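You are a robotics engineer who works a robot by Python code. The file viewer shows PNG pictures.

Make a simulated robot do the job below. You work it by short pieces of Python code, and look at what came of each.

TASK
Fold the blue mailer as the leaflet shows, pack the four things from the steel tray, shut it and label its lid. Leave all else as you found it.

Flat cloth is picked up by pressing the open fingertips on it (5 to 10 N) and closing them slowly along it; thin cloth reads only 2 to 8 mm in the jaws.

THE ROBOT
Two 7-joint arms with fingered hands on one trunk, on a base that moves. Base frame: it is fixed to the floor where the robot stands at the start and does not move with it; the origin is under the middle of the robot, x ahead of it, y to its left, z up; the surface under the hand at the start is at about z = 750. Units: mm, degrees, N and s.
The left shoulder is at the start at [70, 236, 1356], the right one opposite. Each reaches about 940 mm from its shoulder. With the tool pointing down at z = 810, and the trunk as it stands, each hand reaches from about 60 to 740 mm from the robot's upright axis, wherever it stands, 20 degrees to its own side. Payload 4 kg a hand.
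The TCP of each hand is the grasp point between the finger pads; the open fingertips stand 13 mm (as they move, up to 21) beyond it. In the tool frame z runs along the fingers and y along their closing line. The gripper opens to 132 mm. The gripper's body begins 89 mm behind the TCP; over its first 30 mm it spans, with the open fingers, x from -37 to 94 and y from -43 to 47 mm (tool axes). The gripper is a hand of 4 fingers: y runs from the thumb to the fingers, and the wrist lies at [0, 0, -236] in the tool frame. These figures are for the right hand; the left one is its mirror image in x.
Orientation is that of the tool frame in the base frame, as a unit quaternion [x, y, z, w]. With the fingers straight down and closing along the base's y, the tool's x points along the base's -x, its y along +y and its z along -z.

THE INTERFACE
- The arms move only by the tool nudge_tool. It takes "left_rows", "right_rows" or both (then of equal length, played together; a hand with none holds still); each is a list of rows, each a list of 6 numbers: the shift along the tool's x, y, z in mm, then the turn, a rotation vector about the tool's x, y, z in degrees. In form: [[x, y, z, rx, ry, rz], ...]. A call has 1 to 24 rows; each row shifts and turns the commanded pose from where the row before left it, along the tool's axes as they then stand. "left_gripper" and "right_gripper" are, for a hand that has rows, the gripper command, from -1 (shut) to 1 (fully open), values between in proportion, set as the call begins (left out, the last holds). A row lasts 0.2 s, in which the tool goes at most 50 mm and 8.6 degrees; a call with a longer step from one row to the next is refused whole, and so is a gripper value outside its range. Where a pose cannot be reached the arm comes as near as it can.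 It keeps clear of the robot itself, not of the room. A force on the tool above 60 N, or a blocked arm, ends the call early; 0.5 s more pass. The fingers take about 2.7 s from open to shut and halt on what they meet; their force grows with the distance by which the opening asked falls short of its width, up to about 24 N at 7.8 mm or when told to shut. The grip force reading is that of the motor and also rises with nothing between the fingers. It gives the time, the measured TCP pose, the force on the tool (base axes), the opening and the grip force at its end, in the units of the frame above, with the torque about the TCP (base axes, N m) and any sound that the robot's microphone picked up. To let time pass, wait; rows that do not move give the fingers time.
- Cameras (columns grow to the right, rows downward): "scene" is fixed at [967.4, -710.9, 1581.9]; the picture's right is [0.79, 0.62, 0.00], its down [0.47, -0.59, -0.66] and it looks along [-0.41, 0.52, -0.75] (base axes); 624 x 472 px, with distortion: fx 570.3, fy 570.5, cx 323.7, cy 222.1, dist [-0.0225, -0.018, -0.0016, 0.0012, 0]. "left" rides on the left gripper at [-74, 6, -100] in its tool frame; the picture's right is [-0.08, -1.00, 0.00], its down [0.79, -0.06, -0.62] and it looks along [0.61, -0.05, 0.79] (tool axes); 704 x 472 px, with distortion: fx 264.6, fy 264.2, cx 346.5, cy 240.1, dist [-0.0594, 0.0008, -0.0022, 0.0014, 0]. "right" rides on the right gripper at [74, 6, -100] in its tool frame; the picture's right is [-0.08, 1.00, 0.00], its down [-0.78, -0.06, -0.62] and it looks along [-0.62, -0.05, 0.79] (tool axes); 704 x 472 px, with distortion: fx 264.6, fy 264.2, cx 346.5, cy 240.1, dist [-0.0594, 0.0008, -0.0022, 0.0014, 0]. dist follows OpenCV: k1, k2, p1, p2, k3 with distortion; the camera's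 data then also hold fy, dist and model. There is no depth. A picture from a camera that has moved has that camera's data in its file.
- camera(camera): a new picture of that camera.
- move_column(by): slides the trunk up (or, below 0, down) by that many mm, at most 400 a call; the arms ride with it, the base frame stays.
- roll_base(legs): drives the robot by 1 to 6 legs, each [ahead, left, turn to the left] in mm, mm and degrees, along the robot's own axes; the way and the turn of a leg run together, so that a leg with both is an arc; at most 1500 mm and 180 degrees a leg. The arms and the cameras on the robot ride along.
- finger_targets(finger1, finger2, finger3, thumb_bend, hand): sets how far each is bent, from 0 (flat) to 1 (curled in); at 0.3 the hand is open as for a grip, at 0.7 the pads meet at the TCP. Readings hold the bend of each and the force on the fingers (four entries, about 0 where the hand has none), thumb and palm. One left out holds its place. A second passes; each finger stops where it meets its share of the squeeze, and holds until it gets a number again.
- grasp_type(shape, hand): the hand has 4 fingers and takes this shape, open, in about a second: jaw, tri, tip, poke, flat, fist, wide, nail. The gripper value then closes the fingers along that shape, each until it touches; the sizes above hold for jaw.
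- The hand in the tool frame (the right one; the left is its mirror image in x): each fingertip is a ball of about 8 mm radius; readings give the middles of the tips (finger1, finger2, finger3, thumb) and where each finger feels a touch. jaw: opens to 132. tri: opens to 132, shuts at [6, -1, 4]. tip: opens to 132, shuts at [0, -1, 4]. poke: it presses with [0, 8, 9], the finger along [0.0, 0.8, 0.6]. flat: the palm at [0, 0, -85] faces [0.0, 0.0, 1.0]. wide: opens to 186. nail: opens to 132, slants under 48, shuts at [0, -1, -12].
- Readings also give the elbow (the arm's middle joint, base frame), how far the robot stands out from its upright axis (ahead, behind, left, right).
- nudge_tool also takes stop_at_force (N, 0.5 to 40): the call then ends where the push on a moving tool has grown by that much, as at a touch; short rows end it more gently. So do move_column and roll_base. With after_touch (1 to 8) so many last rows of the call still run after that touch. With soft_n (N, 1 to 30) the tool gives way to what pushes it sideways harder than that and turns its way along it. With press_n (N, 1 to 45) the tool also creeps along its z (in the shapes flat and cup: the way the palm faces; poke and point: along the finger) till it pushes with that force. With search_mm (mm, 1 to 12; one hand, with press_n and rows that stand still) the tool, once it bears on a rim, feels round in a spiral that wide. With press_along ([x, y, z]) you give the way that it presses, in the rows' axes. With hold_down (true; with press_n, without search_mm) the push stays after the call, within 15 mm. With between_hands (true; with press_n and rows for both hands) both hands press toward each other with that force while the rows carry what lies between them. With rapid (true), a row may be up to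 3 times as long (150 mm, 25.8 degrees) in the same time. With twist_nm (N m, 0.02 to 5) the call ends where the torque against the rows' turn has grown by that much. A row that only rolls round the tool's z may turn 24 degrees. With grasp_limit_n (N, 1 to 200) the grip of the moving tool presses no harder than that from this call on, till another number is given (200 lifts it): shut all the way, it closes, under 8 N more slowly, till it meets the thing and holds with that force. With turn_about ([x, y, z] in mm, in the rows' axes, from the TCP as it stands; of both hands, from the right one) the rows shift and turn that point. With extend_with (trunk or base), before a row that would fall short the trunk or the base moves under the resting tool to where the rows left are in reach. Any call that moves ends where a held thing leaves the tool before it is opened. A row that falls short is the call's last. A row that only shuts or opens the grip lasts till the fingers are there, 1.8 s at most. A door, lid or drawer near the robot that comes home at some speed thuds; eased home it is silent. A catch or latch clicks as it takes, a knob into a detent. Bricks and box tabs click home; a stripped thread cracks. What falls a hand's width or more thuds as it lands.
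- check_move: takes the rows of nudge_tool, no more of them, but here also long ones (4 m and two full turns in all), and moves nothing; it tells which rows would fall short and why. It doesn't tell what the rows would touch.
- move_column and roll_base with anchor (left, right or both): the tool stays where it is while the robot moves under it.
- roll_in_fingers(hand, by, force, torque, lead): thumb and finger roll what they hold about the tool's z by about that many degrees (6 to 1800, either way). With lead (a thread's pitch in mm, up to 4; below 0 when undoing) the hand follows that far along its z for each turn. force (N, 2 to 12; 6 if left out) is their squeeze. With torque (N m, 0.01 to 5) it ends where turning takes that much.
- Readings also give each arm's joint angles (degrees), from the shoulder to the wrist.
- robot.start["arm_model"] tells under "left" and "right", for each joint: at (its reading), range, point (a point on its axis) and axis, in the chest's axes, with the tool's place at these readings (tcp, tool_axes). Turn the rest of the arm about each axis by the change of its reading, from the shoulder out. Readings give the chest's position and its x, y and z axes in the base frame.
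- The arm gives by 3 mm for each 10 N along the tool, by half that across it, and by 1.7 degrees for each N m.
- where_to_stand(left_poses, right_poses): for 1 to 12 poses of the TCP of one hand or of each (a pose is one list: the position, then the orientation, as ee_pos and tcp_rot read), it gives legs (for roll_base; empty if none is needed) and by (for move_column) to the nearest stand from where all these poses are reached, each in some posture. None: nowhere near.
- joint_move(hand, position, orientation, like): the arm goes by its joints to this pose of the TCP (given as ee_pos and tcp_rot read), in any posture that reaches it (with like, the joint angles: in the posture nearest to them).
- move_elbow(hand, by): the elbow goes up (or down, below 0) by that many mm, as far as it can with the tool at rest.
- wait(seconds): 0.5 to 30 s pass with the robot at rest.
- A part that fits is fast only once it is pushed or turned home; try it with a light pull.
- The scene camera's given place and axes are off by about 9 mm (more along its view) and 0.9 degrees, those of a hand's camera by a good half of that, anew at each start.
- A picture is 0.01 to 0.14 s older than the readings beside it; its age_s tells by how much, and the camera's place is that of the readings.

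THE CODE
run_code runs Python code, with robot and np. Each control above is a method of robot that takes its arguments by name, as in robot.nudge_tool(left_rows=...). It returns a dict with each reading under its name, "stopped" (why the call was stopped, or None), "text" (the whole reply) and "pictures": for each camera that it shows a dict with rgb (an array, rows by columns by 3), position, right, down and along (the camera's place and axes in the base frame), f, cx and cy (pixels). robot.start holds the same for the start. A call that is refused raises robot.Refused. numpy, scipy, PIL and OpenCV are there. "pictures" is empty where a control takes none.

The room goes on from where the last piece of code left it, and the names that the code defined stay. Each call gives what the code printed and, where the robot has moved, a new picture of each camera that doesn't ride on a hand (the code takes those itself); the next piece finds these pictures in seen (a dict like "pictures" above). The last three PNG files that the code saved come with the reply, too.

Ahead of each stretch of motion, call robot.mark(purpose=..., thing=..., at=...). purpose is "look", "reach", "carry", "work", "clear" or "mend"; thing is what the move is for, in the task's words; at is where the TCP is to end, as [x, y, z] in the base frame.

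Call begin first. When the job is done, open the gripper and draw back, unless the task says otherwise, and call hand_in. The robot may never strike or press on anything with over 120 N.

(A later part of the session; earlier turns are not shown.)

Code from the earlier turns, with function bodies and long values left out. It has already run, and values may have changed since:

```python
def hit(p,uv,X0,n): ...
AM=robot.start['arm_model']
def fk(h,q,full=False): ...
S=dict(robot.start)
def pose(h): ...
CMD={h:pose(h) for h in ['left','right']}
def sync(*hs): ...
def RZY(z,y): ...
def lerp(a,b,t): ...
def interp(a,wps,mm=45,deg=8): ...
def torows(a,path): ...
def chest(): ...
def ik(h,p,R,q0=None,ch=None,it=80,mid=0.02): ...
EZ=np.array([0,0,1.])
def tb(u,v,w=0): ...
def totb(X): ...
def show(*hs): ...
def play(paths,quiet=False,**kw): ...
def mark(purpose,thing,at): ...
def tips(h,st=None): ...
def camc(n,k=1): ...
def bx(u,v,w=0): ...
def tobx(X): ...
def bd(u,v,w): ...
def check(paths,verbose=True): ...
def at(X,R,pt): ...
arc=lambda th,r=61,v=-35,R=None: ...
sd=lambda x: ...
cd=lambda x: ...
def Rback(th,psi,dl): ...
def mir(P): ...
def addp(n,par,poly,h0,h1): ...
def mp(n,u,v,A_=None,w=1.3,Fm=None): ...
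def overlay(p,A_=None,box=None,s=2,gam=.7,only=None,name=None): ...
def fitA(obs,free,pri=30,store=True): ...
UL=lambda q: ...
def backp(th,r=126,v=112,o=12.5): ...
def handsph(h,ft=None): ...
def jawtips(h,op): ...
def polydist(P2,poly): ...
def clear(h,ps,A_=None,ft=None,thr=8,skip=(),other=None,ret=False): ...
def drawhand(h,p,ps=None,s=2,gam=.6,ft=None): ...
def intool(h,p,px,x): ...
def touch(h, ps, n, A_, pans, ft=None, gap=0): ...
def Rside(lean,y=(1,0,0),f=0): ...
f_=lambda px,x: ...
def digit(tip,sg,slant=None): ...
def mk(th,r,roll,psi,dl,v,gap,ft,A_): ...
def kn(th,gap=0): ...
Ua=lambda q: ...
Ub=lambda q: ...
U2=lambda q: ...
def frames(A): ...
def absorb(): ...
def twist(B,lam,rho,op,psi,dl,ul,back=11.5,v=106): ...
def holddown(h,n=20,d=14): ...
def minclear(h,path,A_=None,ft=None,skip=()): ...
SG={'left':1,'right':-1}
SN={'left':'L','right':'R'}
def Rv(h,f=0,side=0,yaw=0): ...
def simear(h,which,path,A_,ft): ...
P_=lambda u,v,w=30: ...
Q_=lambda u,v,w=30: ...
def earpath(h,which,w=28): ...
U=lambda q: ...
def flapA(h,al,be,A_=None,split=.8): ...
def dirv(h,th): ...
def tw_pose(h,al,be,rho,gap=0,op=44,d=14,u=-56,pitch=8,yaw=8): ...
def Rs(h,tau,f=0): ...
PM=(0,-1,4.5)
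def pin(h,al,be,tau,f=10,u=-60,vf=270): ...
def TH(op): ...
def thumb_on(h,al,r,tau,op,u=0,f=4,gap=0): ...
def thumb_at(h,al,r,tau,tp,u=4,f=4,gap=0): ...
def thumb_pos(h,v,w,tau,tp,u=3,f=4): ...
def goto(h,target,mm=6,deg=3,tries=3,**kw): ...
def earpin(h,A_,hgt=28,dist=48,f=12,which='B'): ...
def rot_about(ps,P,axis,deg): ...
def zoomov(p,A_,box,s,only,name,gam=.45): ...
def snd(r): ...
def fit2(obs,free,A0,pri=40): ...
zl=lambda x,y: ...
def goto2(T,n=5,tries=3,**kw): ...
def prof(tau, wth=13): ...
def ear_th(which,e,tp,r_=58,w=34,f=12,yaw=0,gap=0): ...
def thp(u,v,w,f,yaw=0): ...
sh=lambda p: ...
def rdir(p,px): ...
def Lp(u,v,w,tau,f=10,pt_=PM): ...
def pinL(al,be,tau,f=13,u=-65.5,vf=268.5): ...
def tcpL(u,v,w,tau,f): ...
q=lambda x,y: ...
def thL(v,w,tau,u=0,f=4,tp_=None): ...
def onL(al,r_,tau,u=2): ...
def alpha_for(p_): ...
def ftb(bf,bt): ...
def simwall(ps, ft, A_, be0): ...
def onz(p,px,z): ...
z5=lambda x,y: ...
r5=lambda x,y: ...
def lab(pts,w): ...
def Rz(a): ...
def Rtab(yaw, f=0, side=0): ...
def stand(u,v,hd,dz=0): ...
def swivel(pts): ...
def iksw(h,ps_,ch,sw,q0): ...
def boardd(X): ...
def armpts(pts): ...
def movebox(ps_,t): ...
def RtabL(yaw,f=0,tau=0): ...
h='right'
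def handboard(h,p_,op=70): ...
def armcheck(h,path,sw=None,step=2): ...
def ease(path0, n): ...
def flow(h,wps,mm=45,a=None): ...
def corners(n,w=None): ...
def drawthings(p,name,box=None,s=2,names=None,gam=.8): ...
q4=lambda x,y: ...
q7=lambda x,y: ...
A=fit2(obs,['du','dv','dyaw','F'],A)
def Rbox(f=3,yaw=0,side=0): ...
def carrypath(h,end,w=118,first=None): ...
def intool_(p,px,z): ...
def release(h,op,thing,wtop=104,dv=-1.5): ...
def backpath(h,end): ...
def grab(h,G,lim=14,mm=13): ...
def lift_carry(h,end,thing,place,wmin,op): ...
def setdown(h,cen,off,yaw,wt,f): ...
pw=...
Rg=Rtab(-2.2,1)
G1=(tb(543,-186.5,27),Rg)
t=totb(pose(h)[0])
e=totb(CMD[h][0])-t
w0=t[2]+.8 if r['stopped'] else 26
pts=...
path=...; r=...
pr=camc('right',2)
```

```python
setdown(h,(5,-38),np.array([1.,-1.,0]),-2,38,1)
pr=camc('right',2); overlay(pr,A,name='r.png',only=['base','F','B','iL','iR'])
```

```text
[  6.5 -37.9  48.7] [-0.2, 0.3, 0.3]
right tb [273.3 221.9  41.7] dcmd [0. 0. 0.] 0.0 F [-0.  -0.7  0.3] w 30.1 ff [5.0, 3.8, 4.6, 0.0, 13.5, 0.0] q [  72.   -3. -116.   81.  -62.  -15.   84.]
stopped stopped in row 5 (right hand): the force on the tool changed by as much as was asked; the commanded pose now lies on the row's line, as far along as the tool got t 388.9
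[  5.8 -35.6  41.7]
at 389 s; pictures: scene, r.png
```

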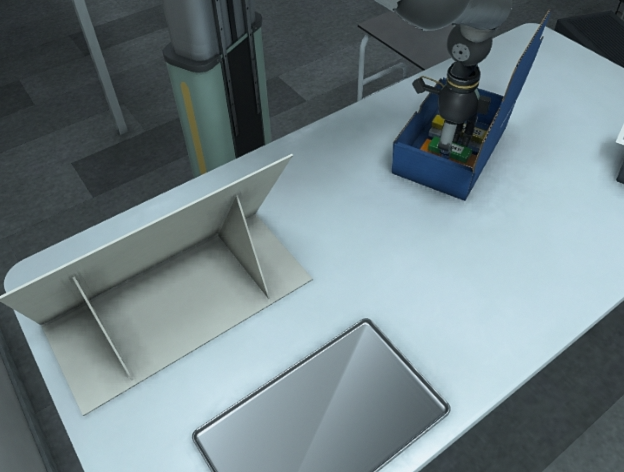

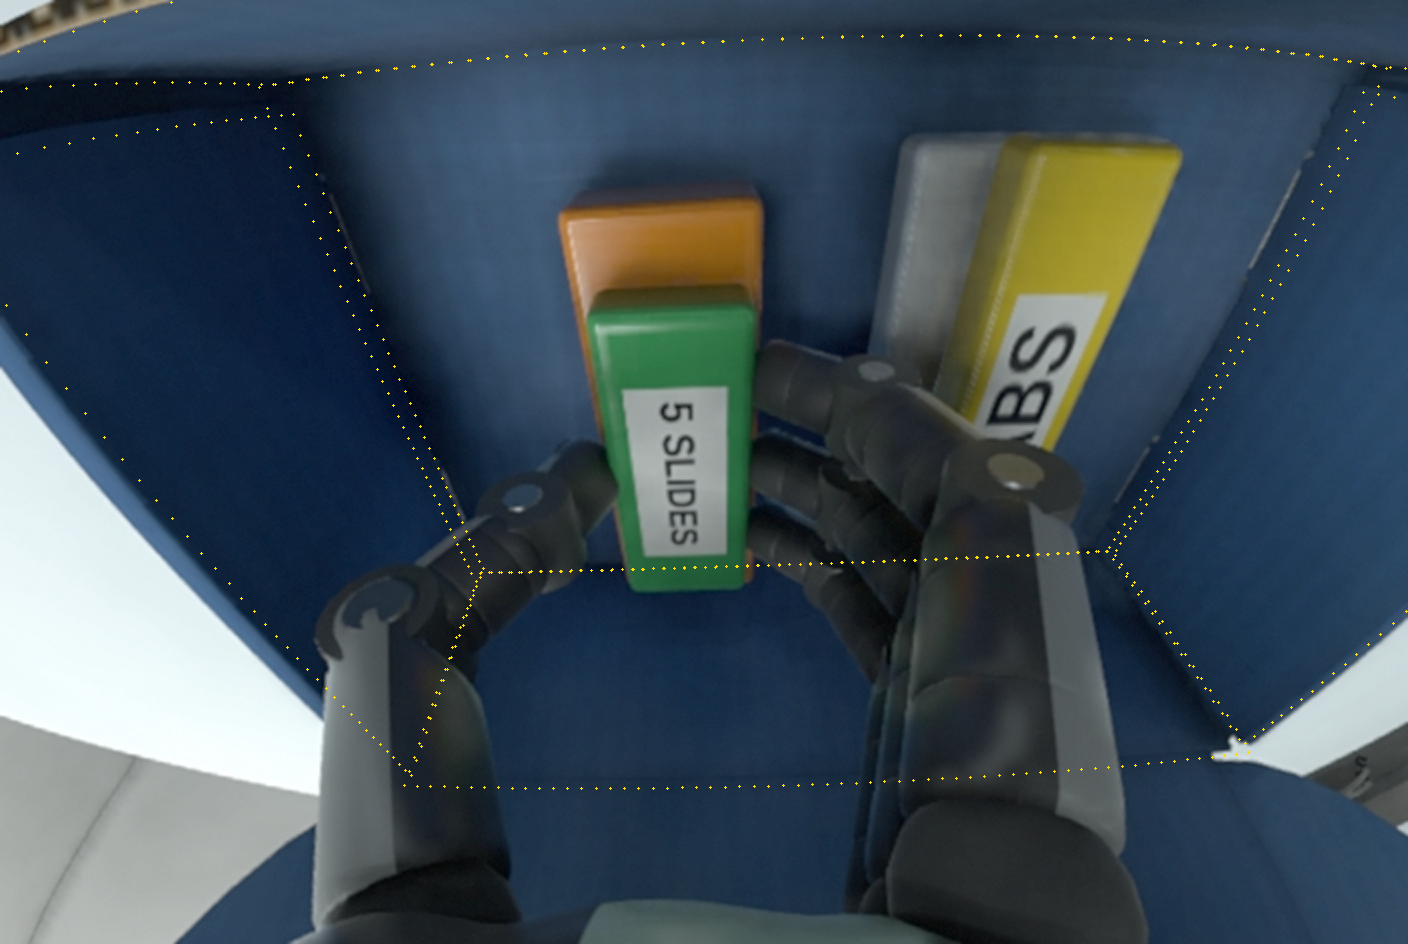

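```python
r=release(h,44,'green slides',dv=0); show()
pr=camc('right',3); overlay(pr,A,name='r.png')
pl=camc('left',3); overlay(pl,A,name='l.png')
ps=camc('scene',4); overlay(ps,A,box=(370,0,624,210),s=5,name='s.png')
```

```text
left tb [116.4 419.  138.4] dcmd [-0.7  0.3 -0.5] 0.2 F [-0.1  0.1  0.4] w 52.2 ff [0.0, 0.0, 0.0, 0.0, 0.0, 0.0] q [  78.   82. -115.  126.  -46.  -14.   36.]
right tb [269.8 219.1 103.7] dcmd [-0.8 -1.5 -0.3] 0.1 F [ 0.2 -0.   0.5] w 44.5 ff [0.0, 0.0, 0.0, 0.0, 0.1, 0.1] q [  78.   -1. -111.   90.  -69.  -14.   90.]
stopped None t 391.8
at 392 s; pictures: scene, r.png, l.png, s.png
```

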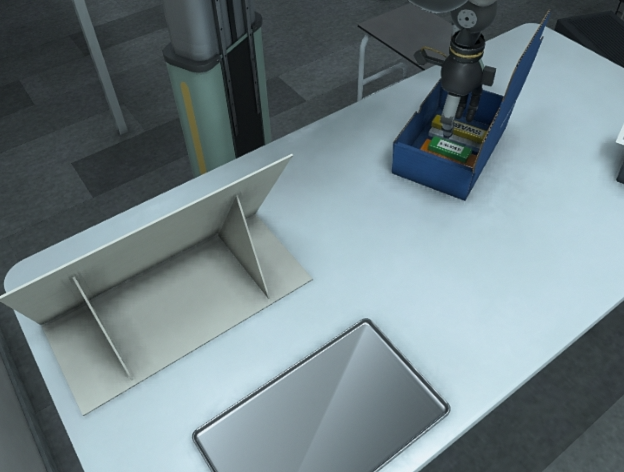

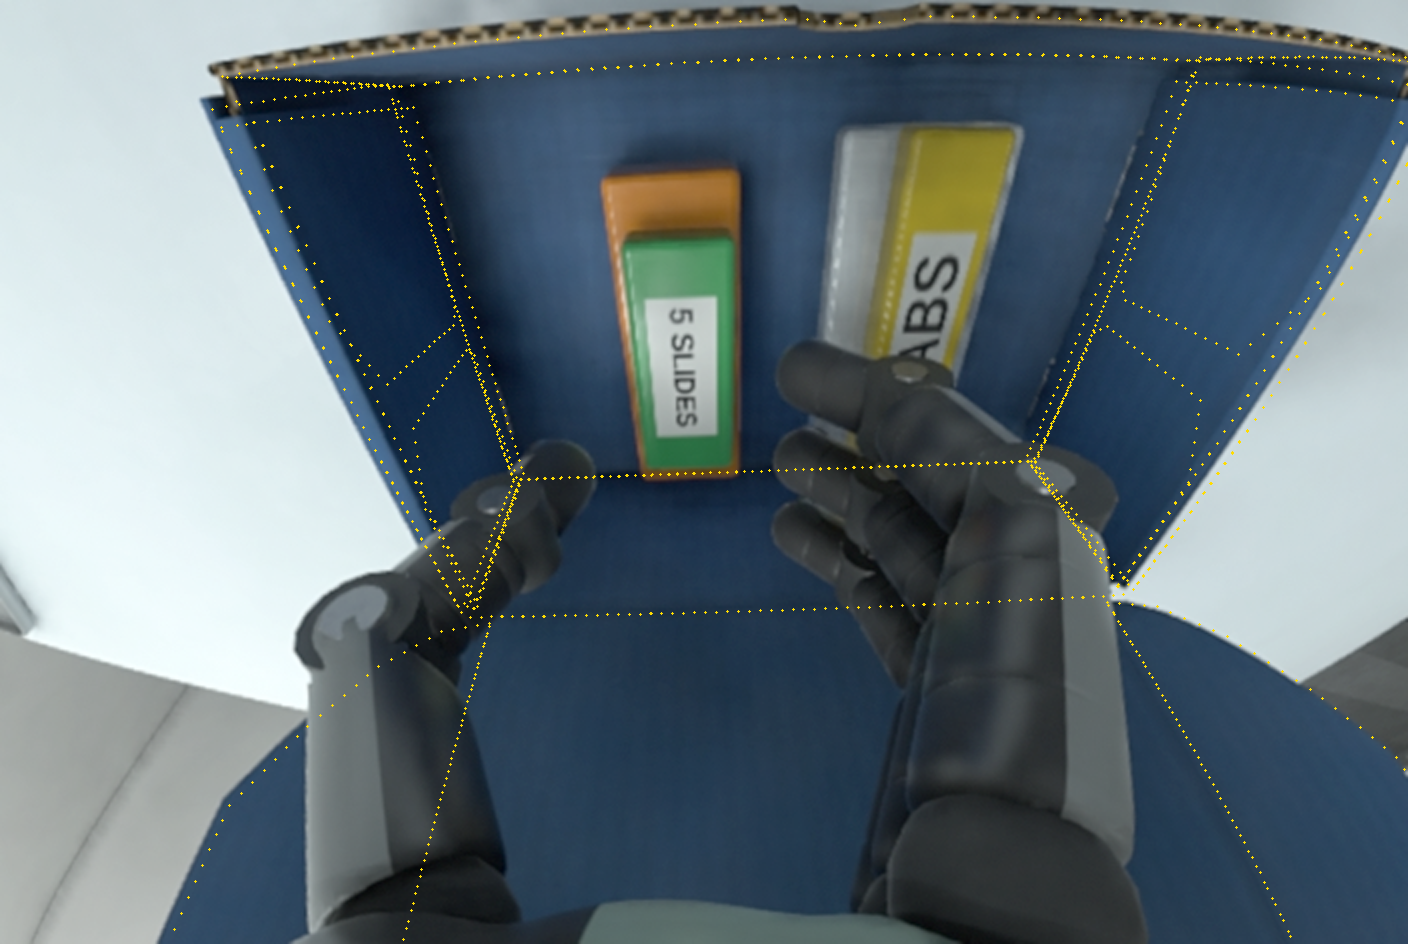

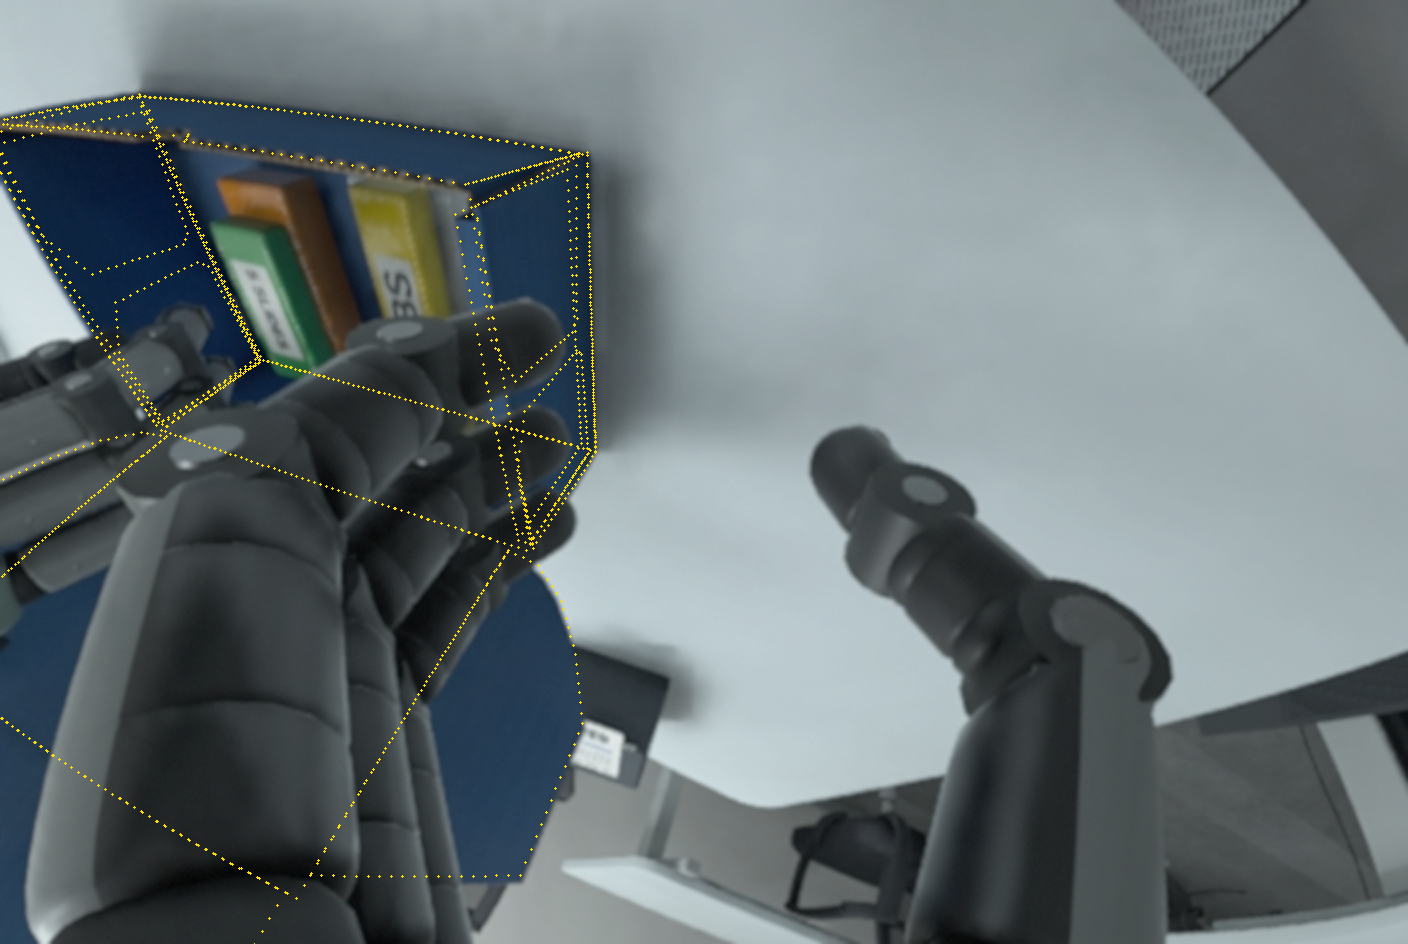

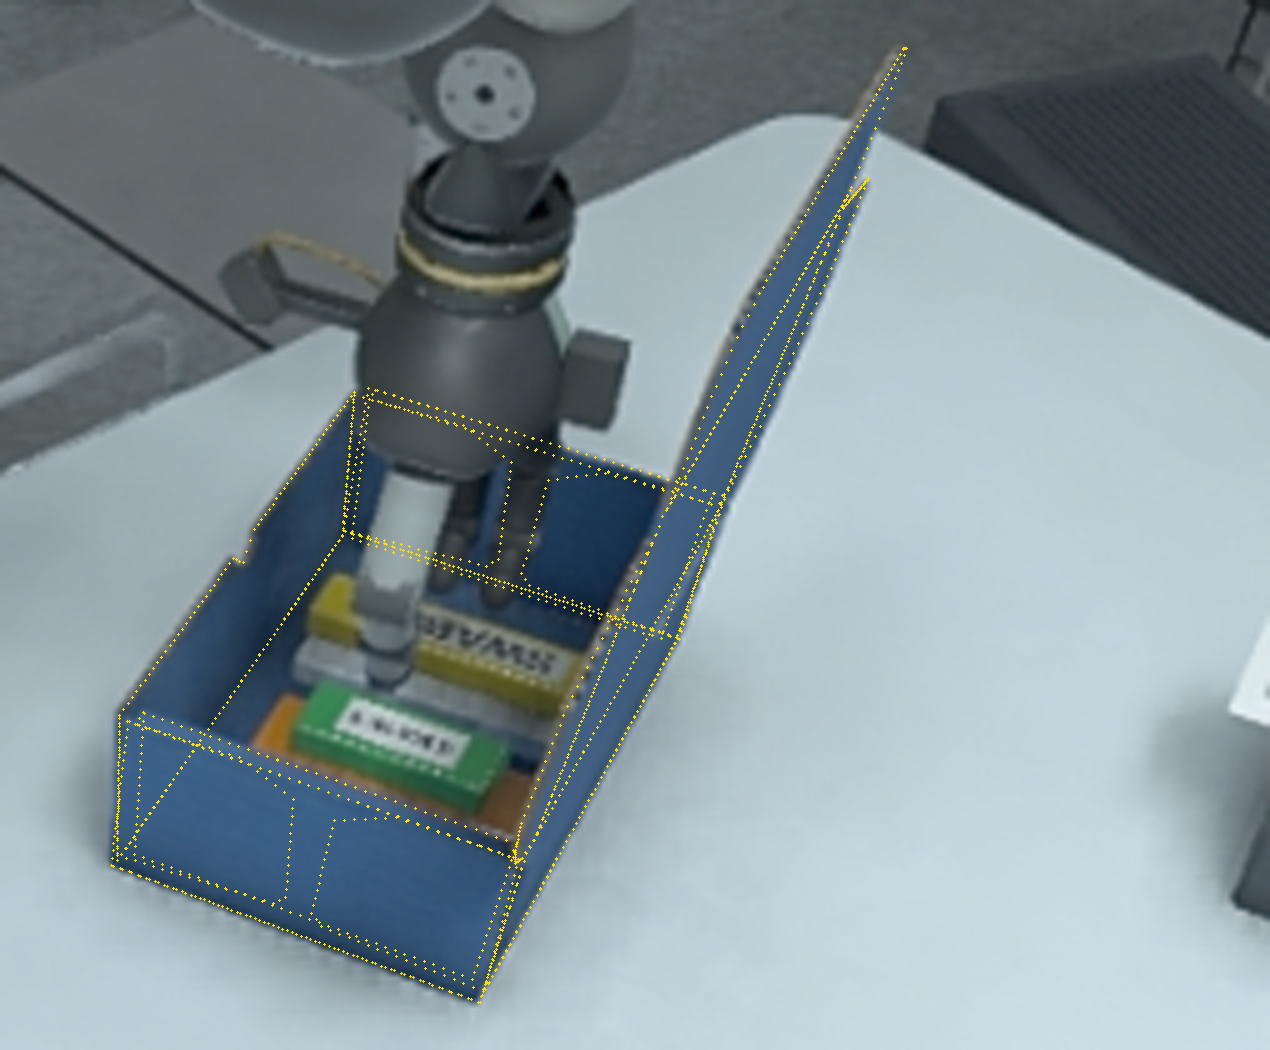

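```python
print(SG,SN)
def Aof(phi,lam,psi=0,A_=None): return dict(A_ or A,dL=phi,dR=phi,lid=lam,tuck=psi)
def dpose(h,phi,lam,kap=15,a_=115,b_=38,tau=0,back=0,A_=None):
    s=SG[h]; n='d'+SN[h]; Aa=Aof(phi,lam,0,A_); Rf,tf=frames(Aa)[n]
    ea=Rf@[1,0,0]; eb=Rf@[0,s,0]; nin=Rf@[0,0,1]
    z=-(cd(kap)*ea+sd(kap)*eb); y=nin
    z,y=z*cd(tau)+y*sd(tau),y*cd(tau)-z*sd(tau)
    R_=RZY(bd(*z),bd(*y)); X=mp(n,158+a_,s*(115+b_),Aa)
    p_=at(X,R_,PM); return (p_[0]-back*R_[:,2],R_)
seq=[(0,-3,15,0),(25,-3,15,0),(50,-3,15,0),(75,-3,15,0),(98,-3,15,0),(98,10,13,0),(98,24,11,4),(98,38,9,8),(98,50,7,10)]
for hh in ('right','left'):
    q_=np.array(S[hh+'_joint angles']); sw=swivel(fk(hh,q_,True)[2]); print(hh,sw)
    for phi,lam,kap,tau in seq:
        p_=dpose(hh,phi,lam,kap,tau=tau); q_,e,pts,s_=iksw(hh,p_,chest(),sw,q_)
        print((phi,lam),tobx(p_[0]).round(0),f'e{e:.1f} sw{s_:.0f}',q_.round(0),clear(hh,p_,Aof(phi,lam),ft=jawtips(hh,2),thr=12,skip=('d'+SN[hh],)))
for hh in ('right','left'):
    pth=[dpose(hh,0,-3,15,back=60)]+[dpose(hh,phi,lam,kap,tau=tau) for phi,lam,kap,tau in seq]
    print(hh,robot.check_move(**{hh+'_rows':torows(CMD[hh],pth)})['text'][:600])
```

```text
{'left': 1, 'right': -1} {'left': 'L', 'right': 'R'}
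right 108.47660002664425
(0, -3) [  91. -154.  199.] e0.0 sw108 [  87.   29. -104.   98.  -62.    5.  -20.] lid:f3tip+10
(25, -3) [  75. -150.  201.] e0.0 sw108 [  88.   30. -106.  107.  -61.   -5.   12.] lid:f3tip+10
(50, -3) [  62. -139.  202.] e0.0 sw108 [  88.   26. -106.  111.  -64.  -13.   44.] lid:f3tip+10
(75, -3) [  54. -124.  203.] e0.0 sw108 [  87.   19. -105.  111.  -73.  -17.   77.] lid:f3tip+9
(98, -3) [  54. -109.  203.] e0.0 sw108 [  87.   11. -103.  105.  -80.  -16.  103.] lid:f3tip+5 tuck:f3M+9
(98, 10) [  27. -109.  193.] e0.0 sw110 [  85.    7. -108.  114.  -84.  -31.  119.] lid:f3D+5 tuck:f3M+7
(98, 24) [   1. -109.  177.] e0.4 sw123 [  88.   -3. -122.  122.  -84.  -47.  141.] lid:f3D+5 tuck:f3M+7
(98, 38) [ -19. -109.  154.] e3.8 sw145 [  89.  -23. -142.  121.  -84.  -55.  167.] lid:f3D+4 tuck:f3M+6
(98, 50) [ -33. -109.  132.] e12.1 sw146 [  83.  -23. -147.  114.  -84.  -64.  165.] lid:f3D+4 tuck:f3M+5
left -115.37754458370475
(0, -3) [ 91. 154. 199.] e0.0 sw-115 [  92.   52. -112.   99.  -62.   12.  -44.] lid:f3tip+10
(25, -3) [ 75. 150. 201.] e0.0 sw-115 [  96.   56. -117.  109.  -57.    4.  -14.] lid:f3tip+10
(50, -3) [ 62. 139. 202.] e0.0 sw-115 [  98.   56. -119.  117.  -56.   -7.   17.] lid:f3tip+10
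(75, -3) [ 54. 124. 203.] e0.0 sw-115 [  97.   51. -118.  121.  -61.  -15.   50.] lid:f3tip+9
(98, -3) [ 54. 109. 203.] e0.0 sw-115 [  94.   43. -114.  121.  -69.  -18.   82.] lid:f3tip+5 tuck:f3M+9
(98, 10) [ 27. 109. 193.] e0.0 sw-115 [  91.   46. -118.  131.  -67.  -38.   88.] lid:f3D+5 tuck:f3M+7
(98, 24) [  1. 109. 177.] e0.0 sw-115 [  89.   54. -133.  138.  -33.  -62.   62.] lid:f3D+5 tuck:f3M+7
(98, 38) [-19. 109. 154.] e2.5 sw-147 [  79.   26. -144.  134.  -84.  -93.  138.] lid:f3D+4 tuck:f3M+6
(98, 50) [-33. 109. 132.] e1.8 sw-147 [  66.   30. -142.  126.  -84. -113.  134.] lid:f3D+4 tuck:f3M+5
right right hand would fall short: row 9, 10 (row 9: joint 2, 5 at its end (1 is at the shoulder); short by 11.0 mm and 5.0 degrees; another posture of the arm reaches the last pose; with extend_with the robot looks for a place from which the rows are in reach)
right fingertips at the last pose, as now bent (base frame): [[553.0, 97.0, 865.0], [566.0, 96.0, 884.0], [580.0, 95.0, 902.0], [579.0, 37.0, 872.0]]
left left hand would fall short: row 9, 10 (row 9: the arm can't take that pose from this posture; short by 27.0 mm and 12.0 degrees; another posture of the arm reaches the last pose; with extend_with the robot looks for a place from which the rows are in reach)
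left fingertips at the last pose, as now bent (base frame): [[529.0, 242.0, 866.0], [542.0, 247.0, 885.0], [554.0, 253.0, 904.0], [533.0, 316.0, 872.0]]
at 392 s; pictures: scene
```

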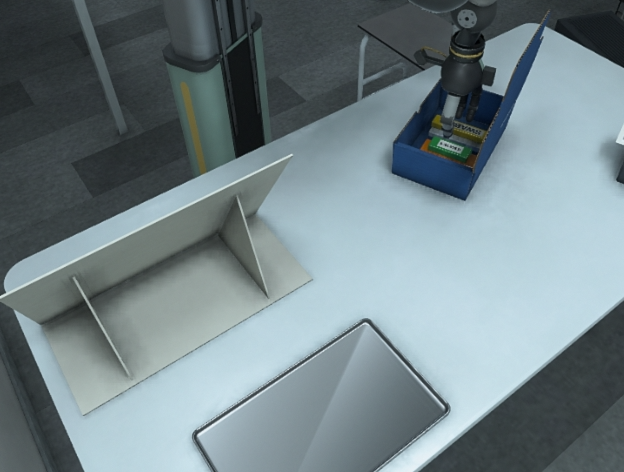

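```python
def standrel(back,left,dz,turn=0):
    c,C=chest(); x,y,hd=S['robot x, y, heading']; M_=Rz(hd); return (c+M_@np.array([-back,left,dz]),Rz(turn)@C)
def simpath(hh,poses,ch,q0=None,mm=20,deg=6):
    q_=np.array(S[hh+'_joint angles'] if q0 is None else q0,float); lim=np.array(AM[hh]['range']); out=[]; a=poses[0]
    q_,e,pts,s_=iksw(hh,a,ch,swivel(fk(hh,q_,True)[2]),q_); worst=e; 
    for p_ in interp(a,poses[1:],mm,deg):
        q_,ep,er,pts=ik(hh,p_[0],p_[1],q_,ch,it=25); worst=max(worst,ep/5,er)
    marg=np.minimum(q_-lim[:,0],lim[:,1]-q_)
    return worst,q_,marg.min(),swivel(fk(hh,q_,True)[2])
for tauE in (12,25):
  seq=[(0,-3,15,0),(50,-3,15,0),(98,-3,15,tauE*.3),(98,24,11,tauE*.7),(98,50,7,tauE)]
  for st in [(0,0,0),(0,90,-120),(80,90,0),(80,90,-120),(140,90,-120),(140,90,-220)]:
    ch=standrel(*st); s_=f'tau{tauE} {st}'
    for hh in ('right','left'):
        w_,q_,m_,sw=simpath(hh,[dpose(hh,a1,a2,a3,tau=a4) for a1,a2,a3,a4 in seq],ch); s_+=f' | {hh[0]} e{w_:.1f} m{m_:.0f} sw{sw:.0f} {q_.round(0)}'
    print(s_)
```

```text
tau12 (0, 0, 0) | r e9.9 m1 sw145 [  84.  -22. -146.  115.  -83.  -65.  162.] | l e0.0 m10 sw-112 [  37.   59. -127.  126.   74.  -33.  -39.]
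tau12 (0, 90, -120) | r e11.1 m1 sw166 [ 106.  -12. -146.  143.  -83.  -67.  171.] | l e10.6 m1 sw-166 [ 107.  -12. -146.  143.  -83.  -66.  171.]
tau12 (80, 90, 0) | r e0.0 m1 sw89 [  51.   33. -133.  116.   83.  -57.  -37.] | l e0.0 m1 sw-106 [  61.   33. -146.  117.   82.  -57.  -27.]
tau12 (80, 90, -120) | r e0.1 m6 sw101 [  72.   36. -110.  138.  -71.  -90.   96.] | l e0.0 m1 sw-142 [ 101.   17. -146.  139.  -47.  -85.  110.]
tau12 (140, 90, -120) | r e0.2 m1 sw144 [ 106.   12. -146.  131.  -40.  -75.  108.] | l e0.0 m6 sw-107 [  84.   44. -141.  132.   44.  -66.   -2.]
tau12 (140, 90, -220) | r e0.4 m1 sw124 [ 103.   27. -117.  141.  -83.  -65.  123.] | l e0.4 m2 sw-108 [  95.   47. -110.  142.  -54.  -66.   78.]
tau25 (0, 0, 0) | r e0.0 m1 sw123 [  72.   -2. -146.  119.  -59. -102.  125.] | l e0.0 m22 sw-128 [  38.   68. -124.  122.   56.  -15.  -25.]
tau25 (0, 90, -120) | r e7.9 m1 sw-38 [-47. -22.  12. 143. -50. -34. -69.] | l e7.9 m1 sw27 [-39. -22.  23. 143. -65. -33. -59.]
tau25 (80, 90, 0) | r e0.0 m27 sw88 [  41.   49. -117.  117.   53.  -34.  -25.] | l e0.0 m27 sw-95 [  42.   54. -116.  117.   48.  -30.  -22.]
tau25 (80, 90, -120) | r e0.0 m6 sw82 [  44.   58. -108.  138.   48.  -45.  -32.] | l e0.0 m6 sw-89 [  48.   65. -109.  138.   39.  -41.  -24.]
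tau25 (140, 90, -120) | r e0.1 m13 sw87 [  54.   58. -105.  131.   29.  -46.  -12.] | l e0.1 m14 sw-89 [  51.   63. -100.  130.   22.  -40.   -9.]
tau25 (140, 90, -220) | r e0.4 m2 sw91 [  72.   64. -102.  142.   -0.  -54.   16.] | l e0.4 m3 sw-93 [  73.   69. -101.  141.   -3.  -47.   15.]
at 392 s; pictures: none, as the robot has not moved
```

```python
def mkseq(t0,t1,t2,k0,k2,lamE):
    out=[(phi,-3,k0,t0+(t1-t0)*phi/98) for phi in (0,25,50,75,98)]
    out+=[(98,-3+(lamE+3)*x,k0+(k2-k0)*x,t1+(t2-t1)*x) for x in (.2,.4,.6,.8,1)]
    return out
for var in [(0,10,25,15,7,50),(10,22,25,15,7,50),(20,25,30,15,5,50),(0,20,30,12,2,50),(20,28,28,12,4,44),(0,0,25,15,5,44)]:
    seq=mkseq(*var); s_=str(var)
    for hh in ('right','left'):
        pth=[dpose(hh,0,-3,var[3],tau=var[0],back=60)]+[dpose(hh,a1,a2,a3,tau=a4) for a1,a2,a3,a4 in seq]
        s_+='\n   '+robot.check_move(**{hh+'_rows':torows(CMD[hh],pth)})['text'].split('\n')[0][:150]
    a1,a2,a3,a4=seq[-1]
    print(s_,'\n   ',clear('right',dpose('right',a1,a2,a3,tau=a4),Aof(a1,a2),ft=jawtips('right',2),thr=12))
```

```text
(0, 10, 25, 15, 7, 50)
   every row is in reach
   every row is in reach 
    lid:f3D+5 tuck:f3M+6 dR:thtip-2
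(10, 22, 25, 15, 7, 50)
   every row is in reach
   every row is in reach 
    lid:f3D+5 tuck:f3M+6 dR:thtip-2
(20, 25, 30, 15, 5, 50)
   every row is in reach
   every row is in reach 
    lid:f3D+5 tuck:f3M+6 dR:thtip-2
(0, 20, 30, 12, 2, 50)
   every row is in reach
   every row is in reach 
    lid:f3D+3 tuck:f3M+4 dR:thtip-2
(20, 28, 28, 12, 4, 44)
   every row is in reach
   every row is in reach 
    lid:f3D+4 tuck:f3M+5 dR:thtip-2
(0, 0, 25, 15, 5, 44)
   every row is in reach
   every row is in reach 
    lid:f3D+4 tuck:f3M+5 dR:thtip-2
at 392 s; pictures: scene
```

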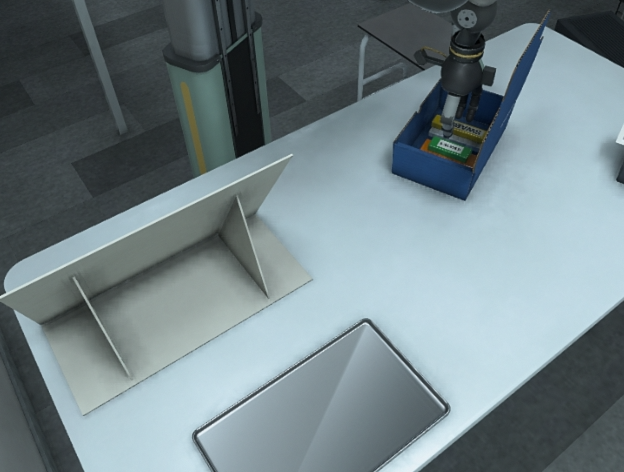

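```python
sync()
def dp(h,phi,lam,back=0,bias=0):
    x=(lam+3)/53; kap=15-8*x; tau=10+12*phi/98+3*x
    p_=dpose(h,phi,lam,kap,a_=114,b_=40,tau=tau,back=back); return (p_[0]-[0,0,bias],p_[1])
PP={}
for hh,mid in (('right',[(-2,-85,180),(30,-178,258)]),('left',[(-35,215,200),(30,205,258)])):
    a=CMD[hh]; end=dp(hh,0,-3,back=52)
    PP[hh]=flow(hh,[(bx(*mid[0]),lerp(a,end,.22)[1]),(bx(*mid[1]),lerp(a,end,.65)[1]),end],mm=40)
n=max(len(v) for v in PP.values())
for hh in PP:
    PP[hh]=ease([CMD[hh]]+PP[hh],n)
    print(hh,tobx(PP[hh][-1][0]),n,[round(minclear(hh,[p_],A,ft=jawtips(hh,46))) for p_ in PP[hh]],min(handboard(hh,p_) for p_ in PP[hh]))
    print([round(minclear(hh,[dp(hh,0,-3,back=b)],A,ft=jawtips(hh,44))) for b in (40,30,20,10,0)])
t=check(PP,False); print(t[:100])
if t.startswith('every'):
    mark('reach',"the side flaps of the mailer's lid",dp('right',0,-3)[0])
    r=play(PP,left_gripper=44/66-1,right_gripper=44/66-1); show()
    pr=camc('right',3); overlay(pr,A,name='r.png',only=['lid','tuck','dR','oR','sR']); pl=camc('left',3); overlay(pl,A,name='l.png',only=['lid','tuck','dL','oL','sL'])
```

```text
right [ 105.2 -169.4  246.8] 15 [33, 36, 39, 42, 43, 48, 53, 52, 48, 39, 32, 28, 29, 33, 34] 196.53255540491278
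[25, 20, 19, 20, 19]
left [105.2 169.4 246.8] 15 [80, 95, 109, 107, 104, 95, 82, 70, 57, 45, 35, 31, 31, 34, 34] 560.6024701245328
[25, 20, 19, 20, 19]
every row is in reach
left fingertips at the last pose, as now bent (base frame): [[622.0, 378.0, 99
>> ["left joints allow a turn about the tool's z of: [130.0, -220.0]", "right joints allow a turn about the tool's z of: [200.0, -170.0]", 'stops so far: 3, the hardest at 62 N']
left tb [280.1 449.2 246.3] dcmd [-0.4 -0.4 -0.5] 0.4 F [-0.4  1.1 -0.1] w 43.6 ff [0.0, 0.0, 0.0, 0.0, 0.1, 0.0] q [  99.   45. -116.   87.  -72.   29.  -51.]
right tb [417.8 141.9 245.7] dcmd [-0.8  1.8 -1.1] 0.2 F [-0.1  0.1  0.5] w 44.1 ff [0.0, 0.0, 0.1, 0.0, 0.1, 0.0] q [  98.   25. -114.   90.  -62.   26.  -22.]
stopped None t 395.4
at 395 s; pictures: scene, r.png, l.png
```

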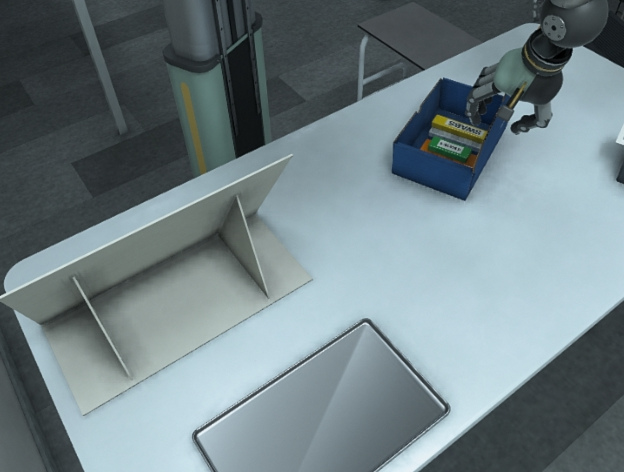

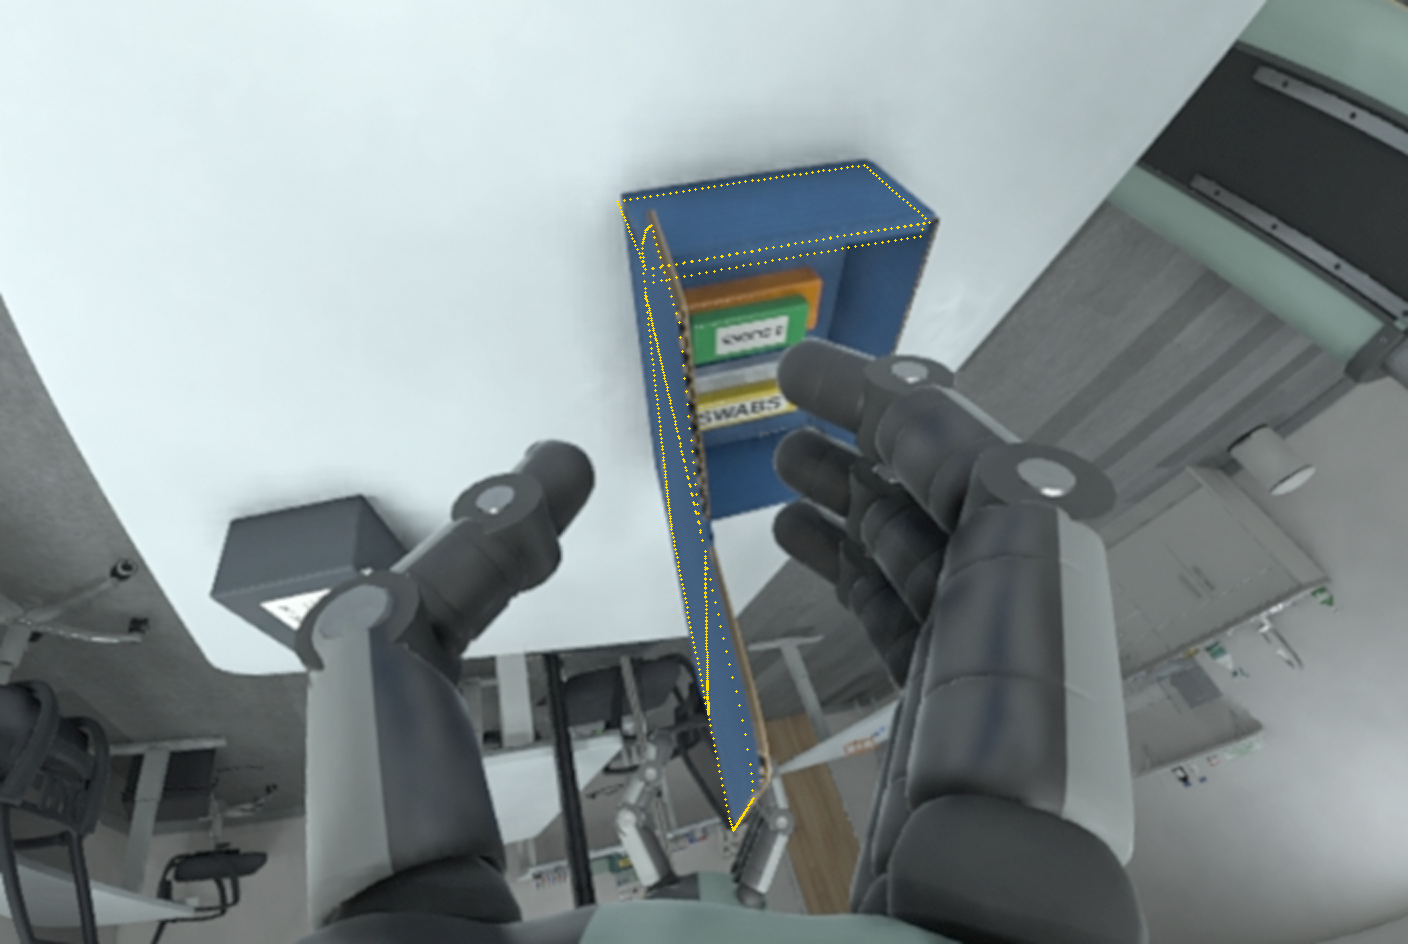

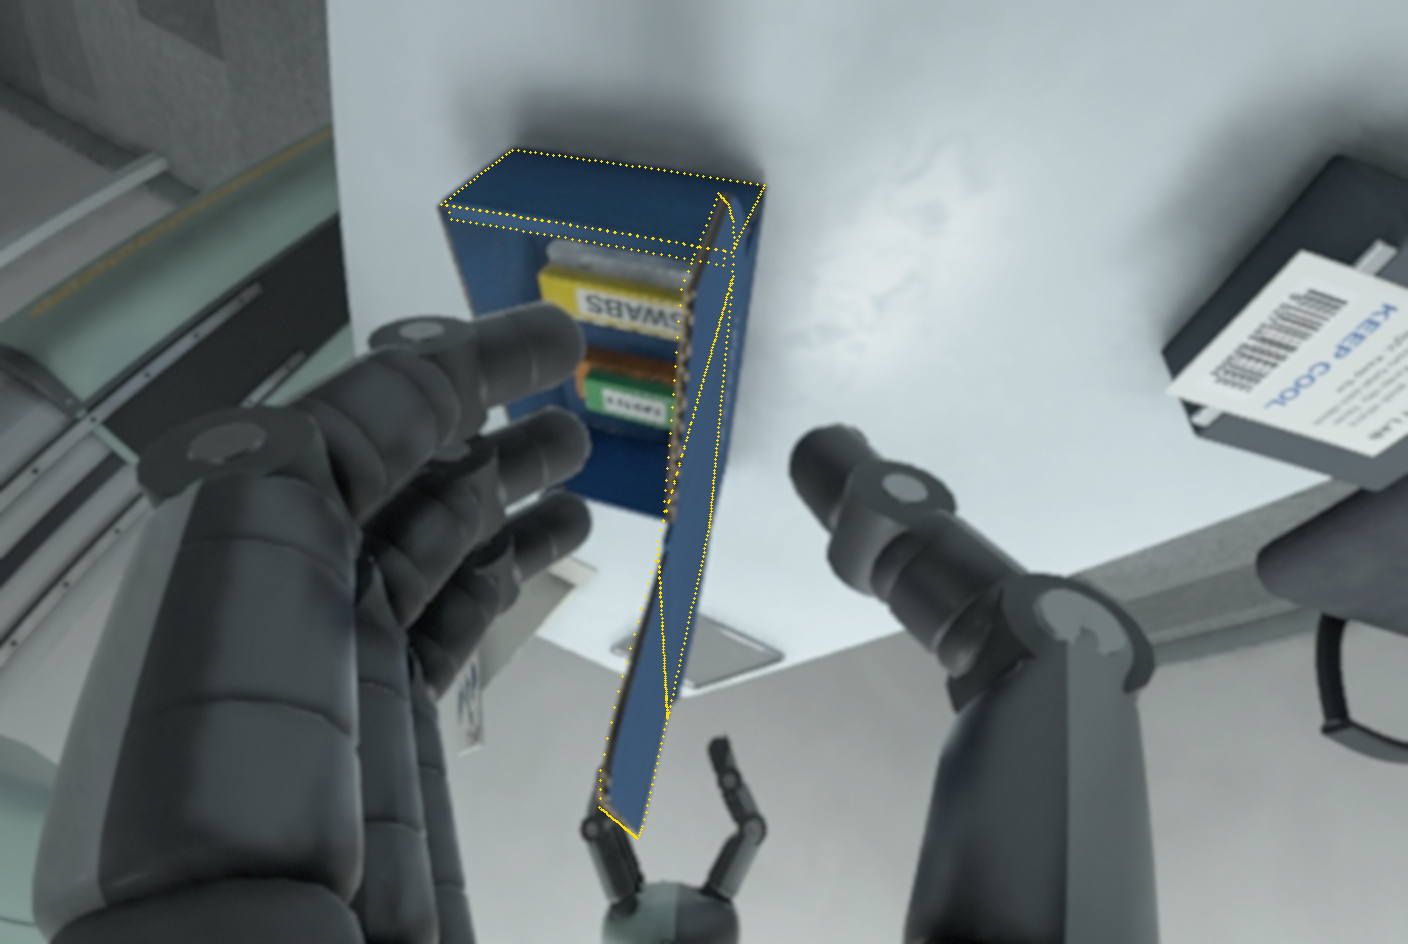

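```python
PLAB=pl
HO={'right':bd(-1.5,-2,0),'left':bd(0,0,0)}
def dq(h,phi,lam,back=0,bias=0):
    p_=dp(h,phi,lam,back,bias); return (p_[0]+HO[h],p_[1])
sync()
PP={hh:ease([CMD[hh],dq(hh,0,-3)],5) for hh in ('left','right')}
r=play({hh:v+[v[-1]]*2 for hh,v in PP.items()},left_gripper=14/66-1,right_gripper=14/66-1,quiet=True); show()
for hh in PP: print(hh,tobx(tips(hh)).round(0).tolist())
for hh in PP:
    e=dq(hh,0,-3)[0]-pose(hh)[0]; PP[hh]=[(CMD[hh][0]+.7*e,CMD[hh][1])]*2
r=play(PP,left_gripper=-1,right_gripper=-1,grasp_limit_n=22,quiet=True)
if min(S['left_finger forces'][4],S['right_finger forces'][4])<12: r=play({hh:[CMD[hh]] for hh in PP},left_gripper=-1,right_gripper=-1,quiet=True)
show()
for hh in PP: print(hh,tobx(tips(hh)).round(0).tolist(),S.get(hh+'_touch'))
pr=camc('right',2); overlay(pr,A,name='r.png',only=['lid','tuck','dR','oR','sR']); pl=camc('left',2); overlay(pl,A,name='l.png',only=['lid','tuck','dL','oL','sL'])
```

```text
left tb [275.4 430.5 199.7] dcmd [ 1.6 -1.6  1.4] 0.2 F [ 0.7 -1.1 -0.1] w 13.8 ff [0.0, 0.1, 0.1, 0.0, 0.0, 0.1] q [  94.   45. -116.   88.  -67.   24.  -48.]
right tb [401.3 144.4 197.3] dcmd [ 0.8  0.  -1. ] 0.3 F [ 0.2  0.1 -0.9] w 14.5 ff [0.1, 0.0, 0.0, 0.0, 0.0, 0.1] q [  93.   24. -114.   90.  -58.   22.  -22.]
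stopped None t 397.9
left [[77.0, 176.0, 193.0], [77.0, 154.0, 199.0], [78.0, 131.0, 205.0], [107.0, 152.0, 193.0]]
right [[75.0, -180.0, 191.0], [75.0, -159.0, 197.0], [76.0, -136.0, 201.0], [107.0, -157.0, 190.0]]
left tb [273.  431.2 196.5] dcmd [ 0.4 -1.9 -0.8] 0.2 F [ 0.7 -0.4 -0.1] w 0.0 ff [6.2, 5.7, 6.7, 0.1, 18.7, 0.0] q [  93.   45. -116.   88.  -67.   24.  -48.]
right tb [400.4 144.2 197.1] dcmd [ 0.4 -0.1 -1.9] 0.3 F [1.  0.4 0.6] w 0.0 ff [5.9, 6.9, 7.2, 0.0, 19.9, 0.1] q [  92.   24. -114.   90.  -58.   22.  -22.]
stopped None t 399.6
left [[83.0, 176.0, 187.0], [84.0, 155.0, 194.0], [84.0, 132.0, 199.0], [99.0, 154.0, 192.0]] [[-22.6, 0.9, 3.9], [0.1, 1.2, 3.7], [23.1, 1.0, 3.9], [-0.2, -2.3, 4.3]]
right [[83.0, -180.0, 188.0], [84.0, -157.0, 194.0], [84.0, -135.0, 200.0], [97.0, -156.0, 193.0]] [[23.3, 0.6, 4.2], [0.2, -0.2, 4.8], [-22.7, -0.8, 3.7], [-0.5, -3.6, 3.6]]
at 400 s; pictures: scene, r.png, l.png
```

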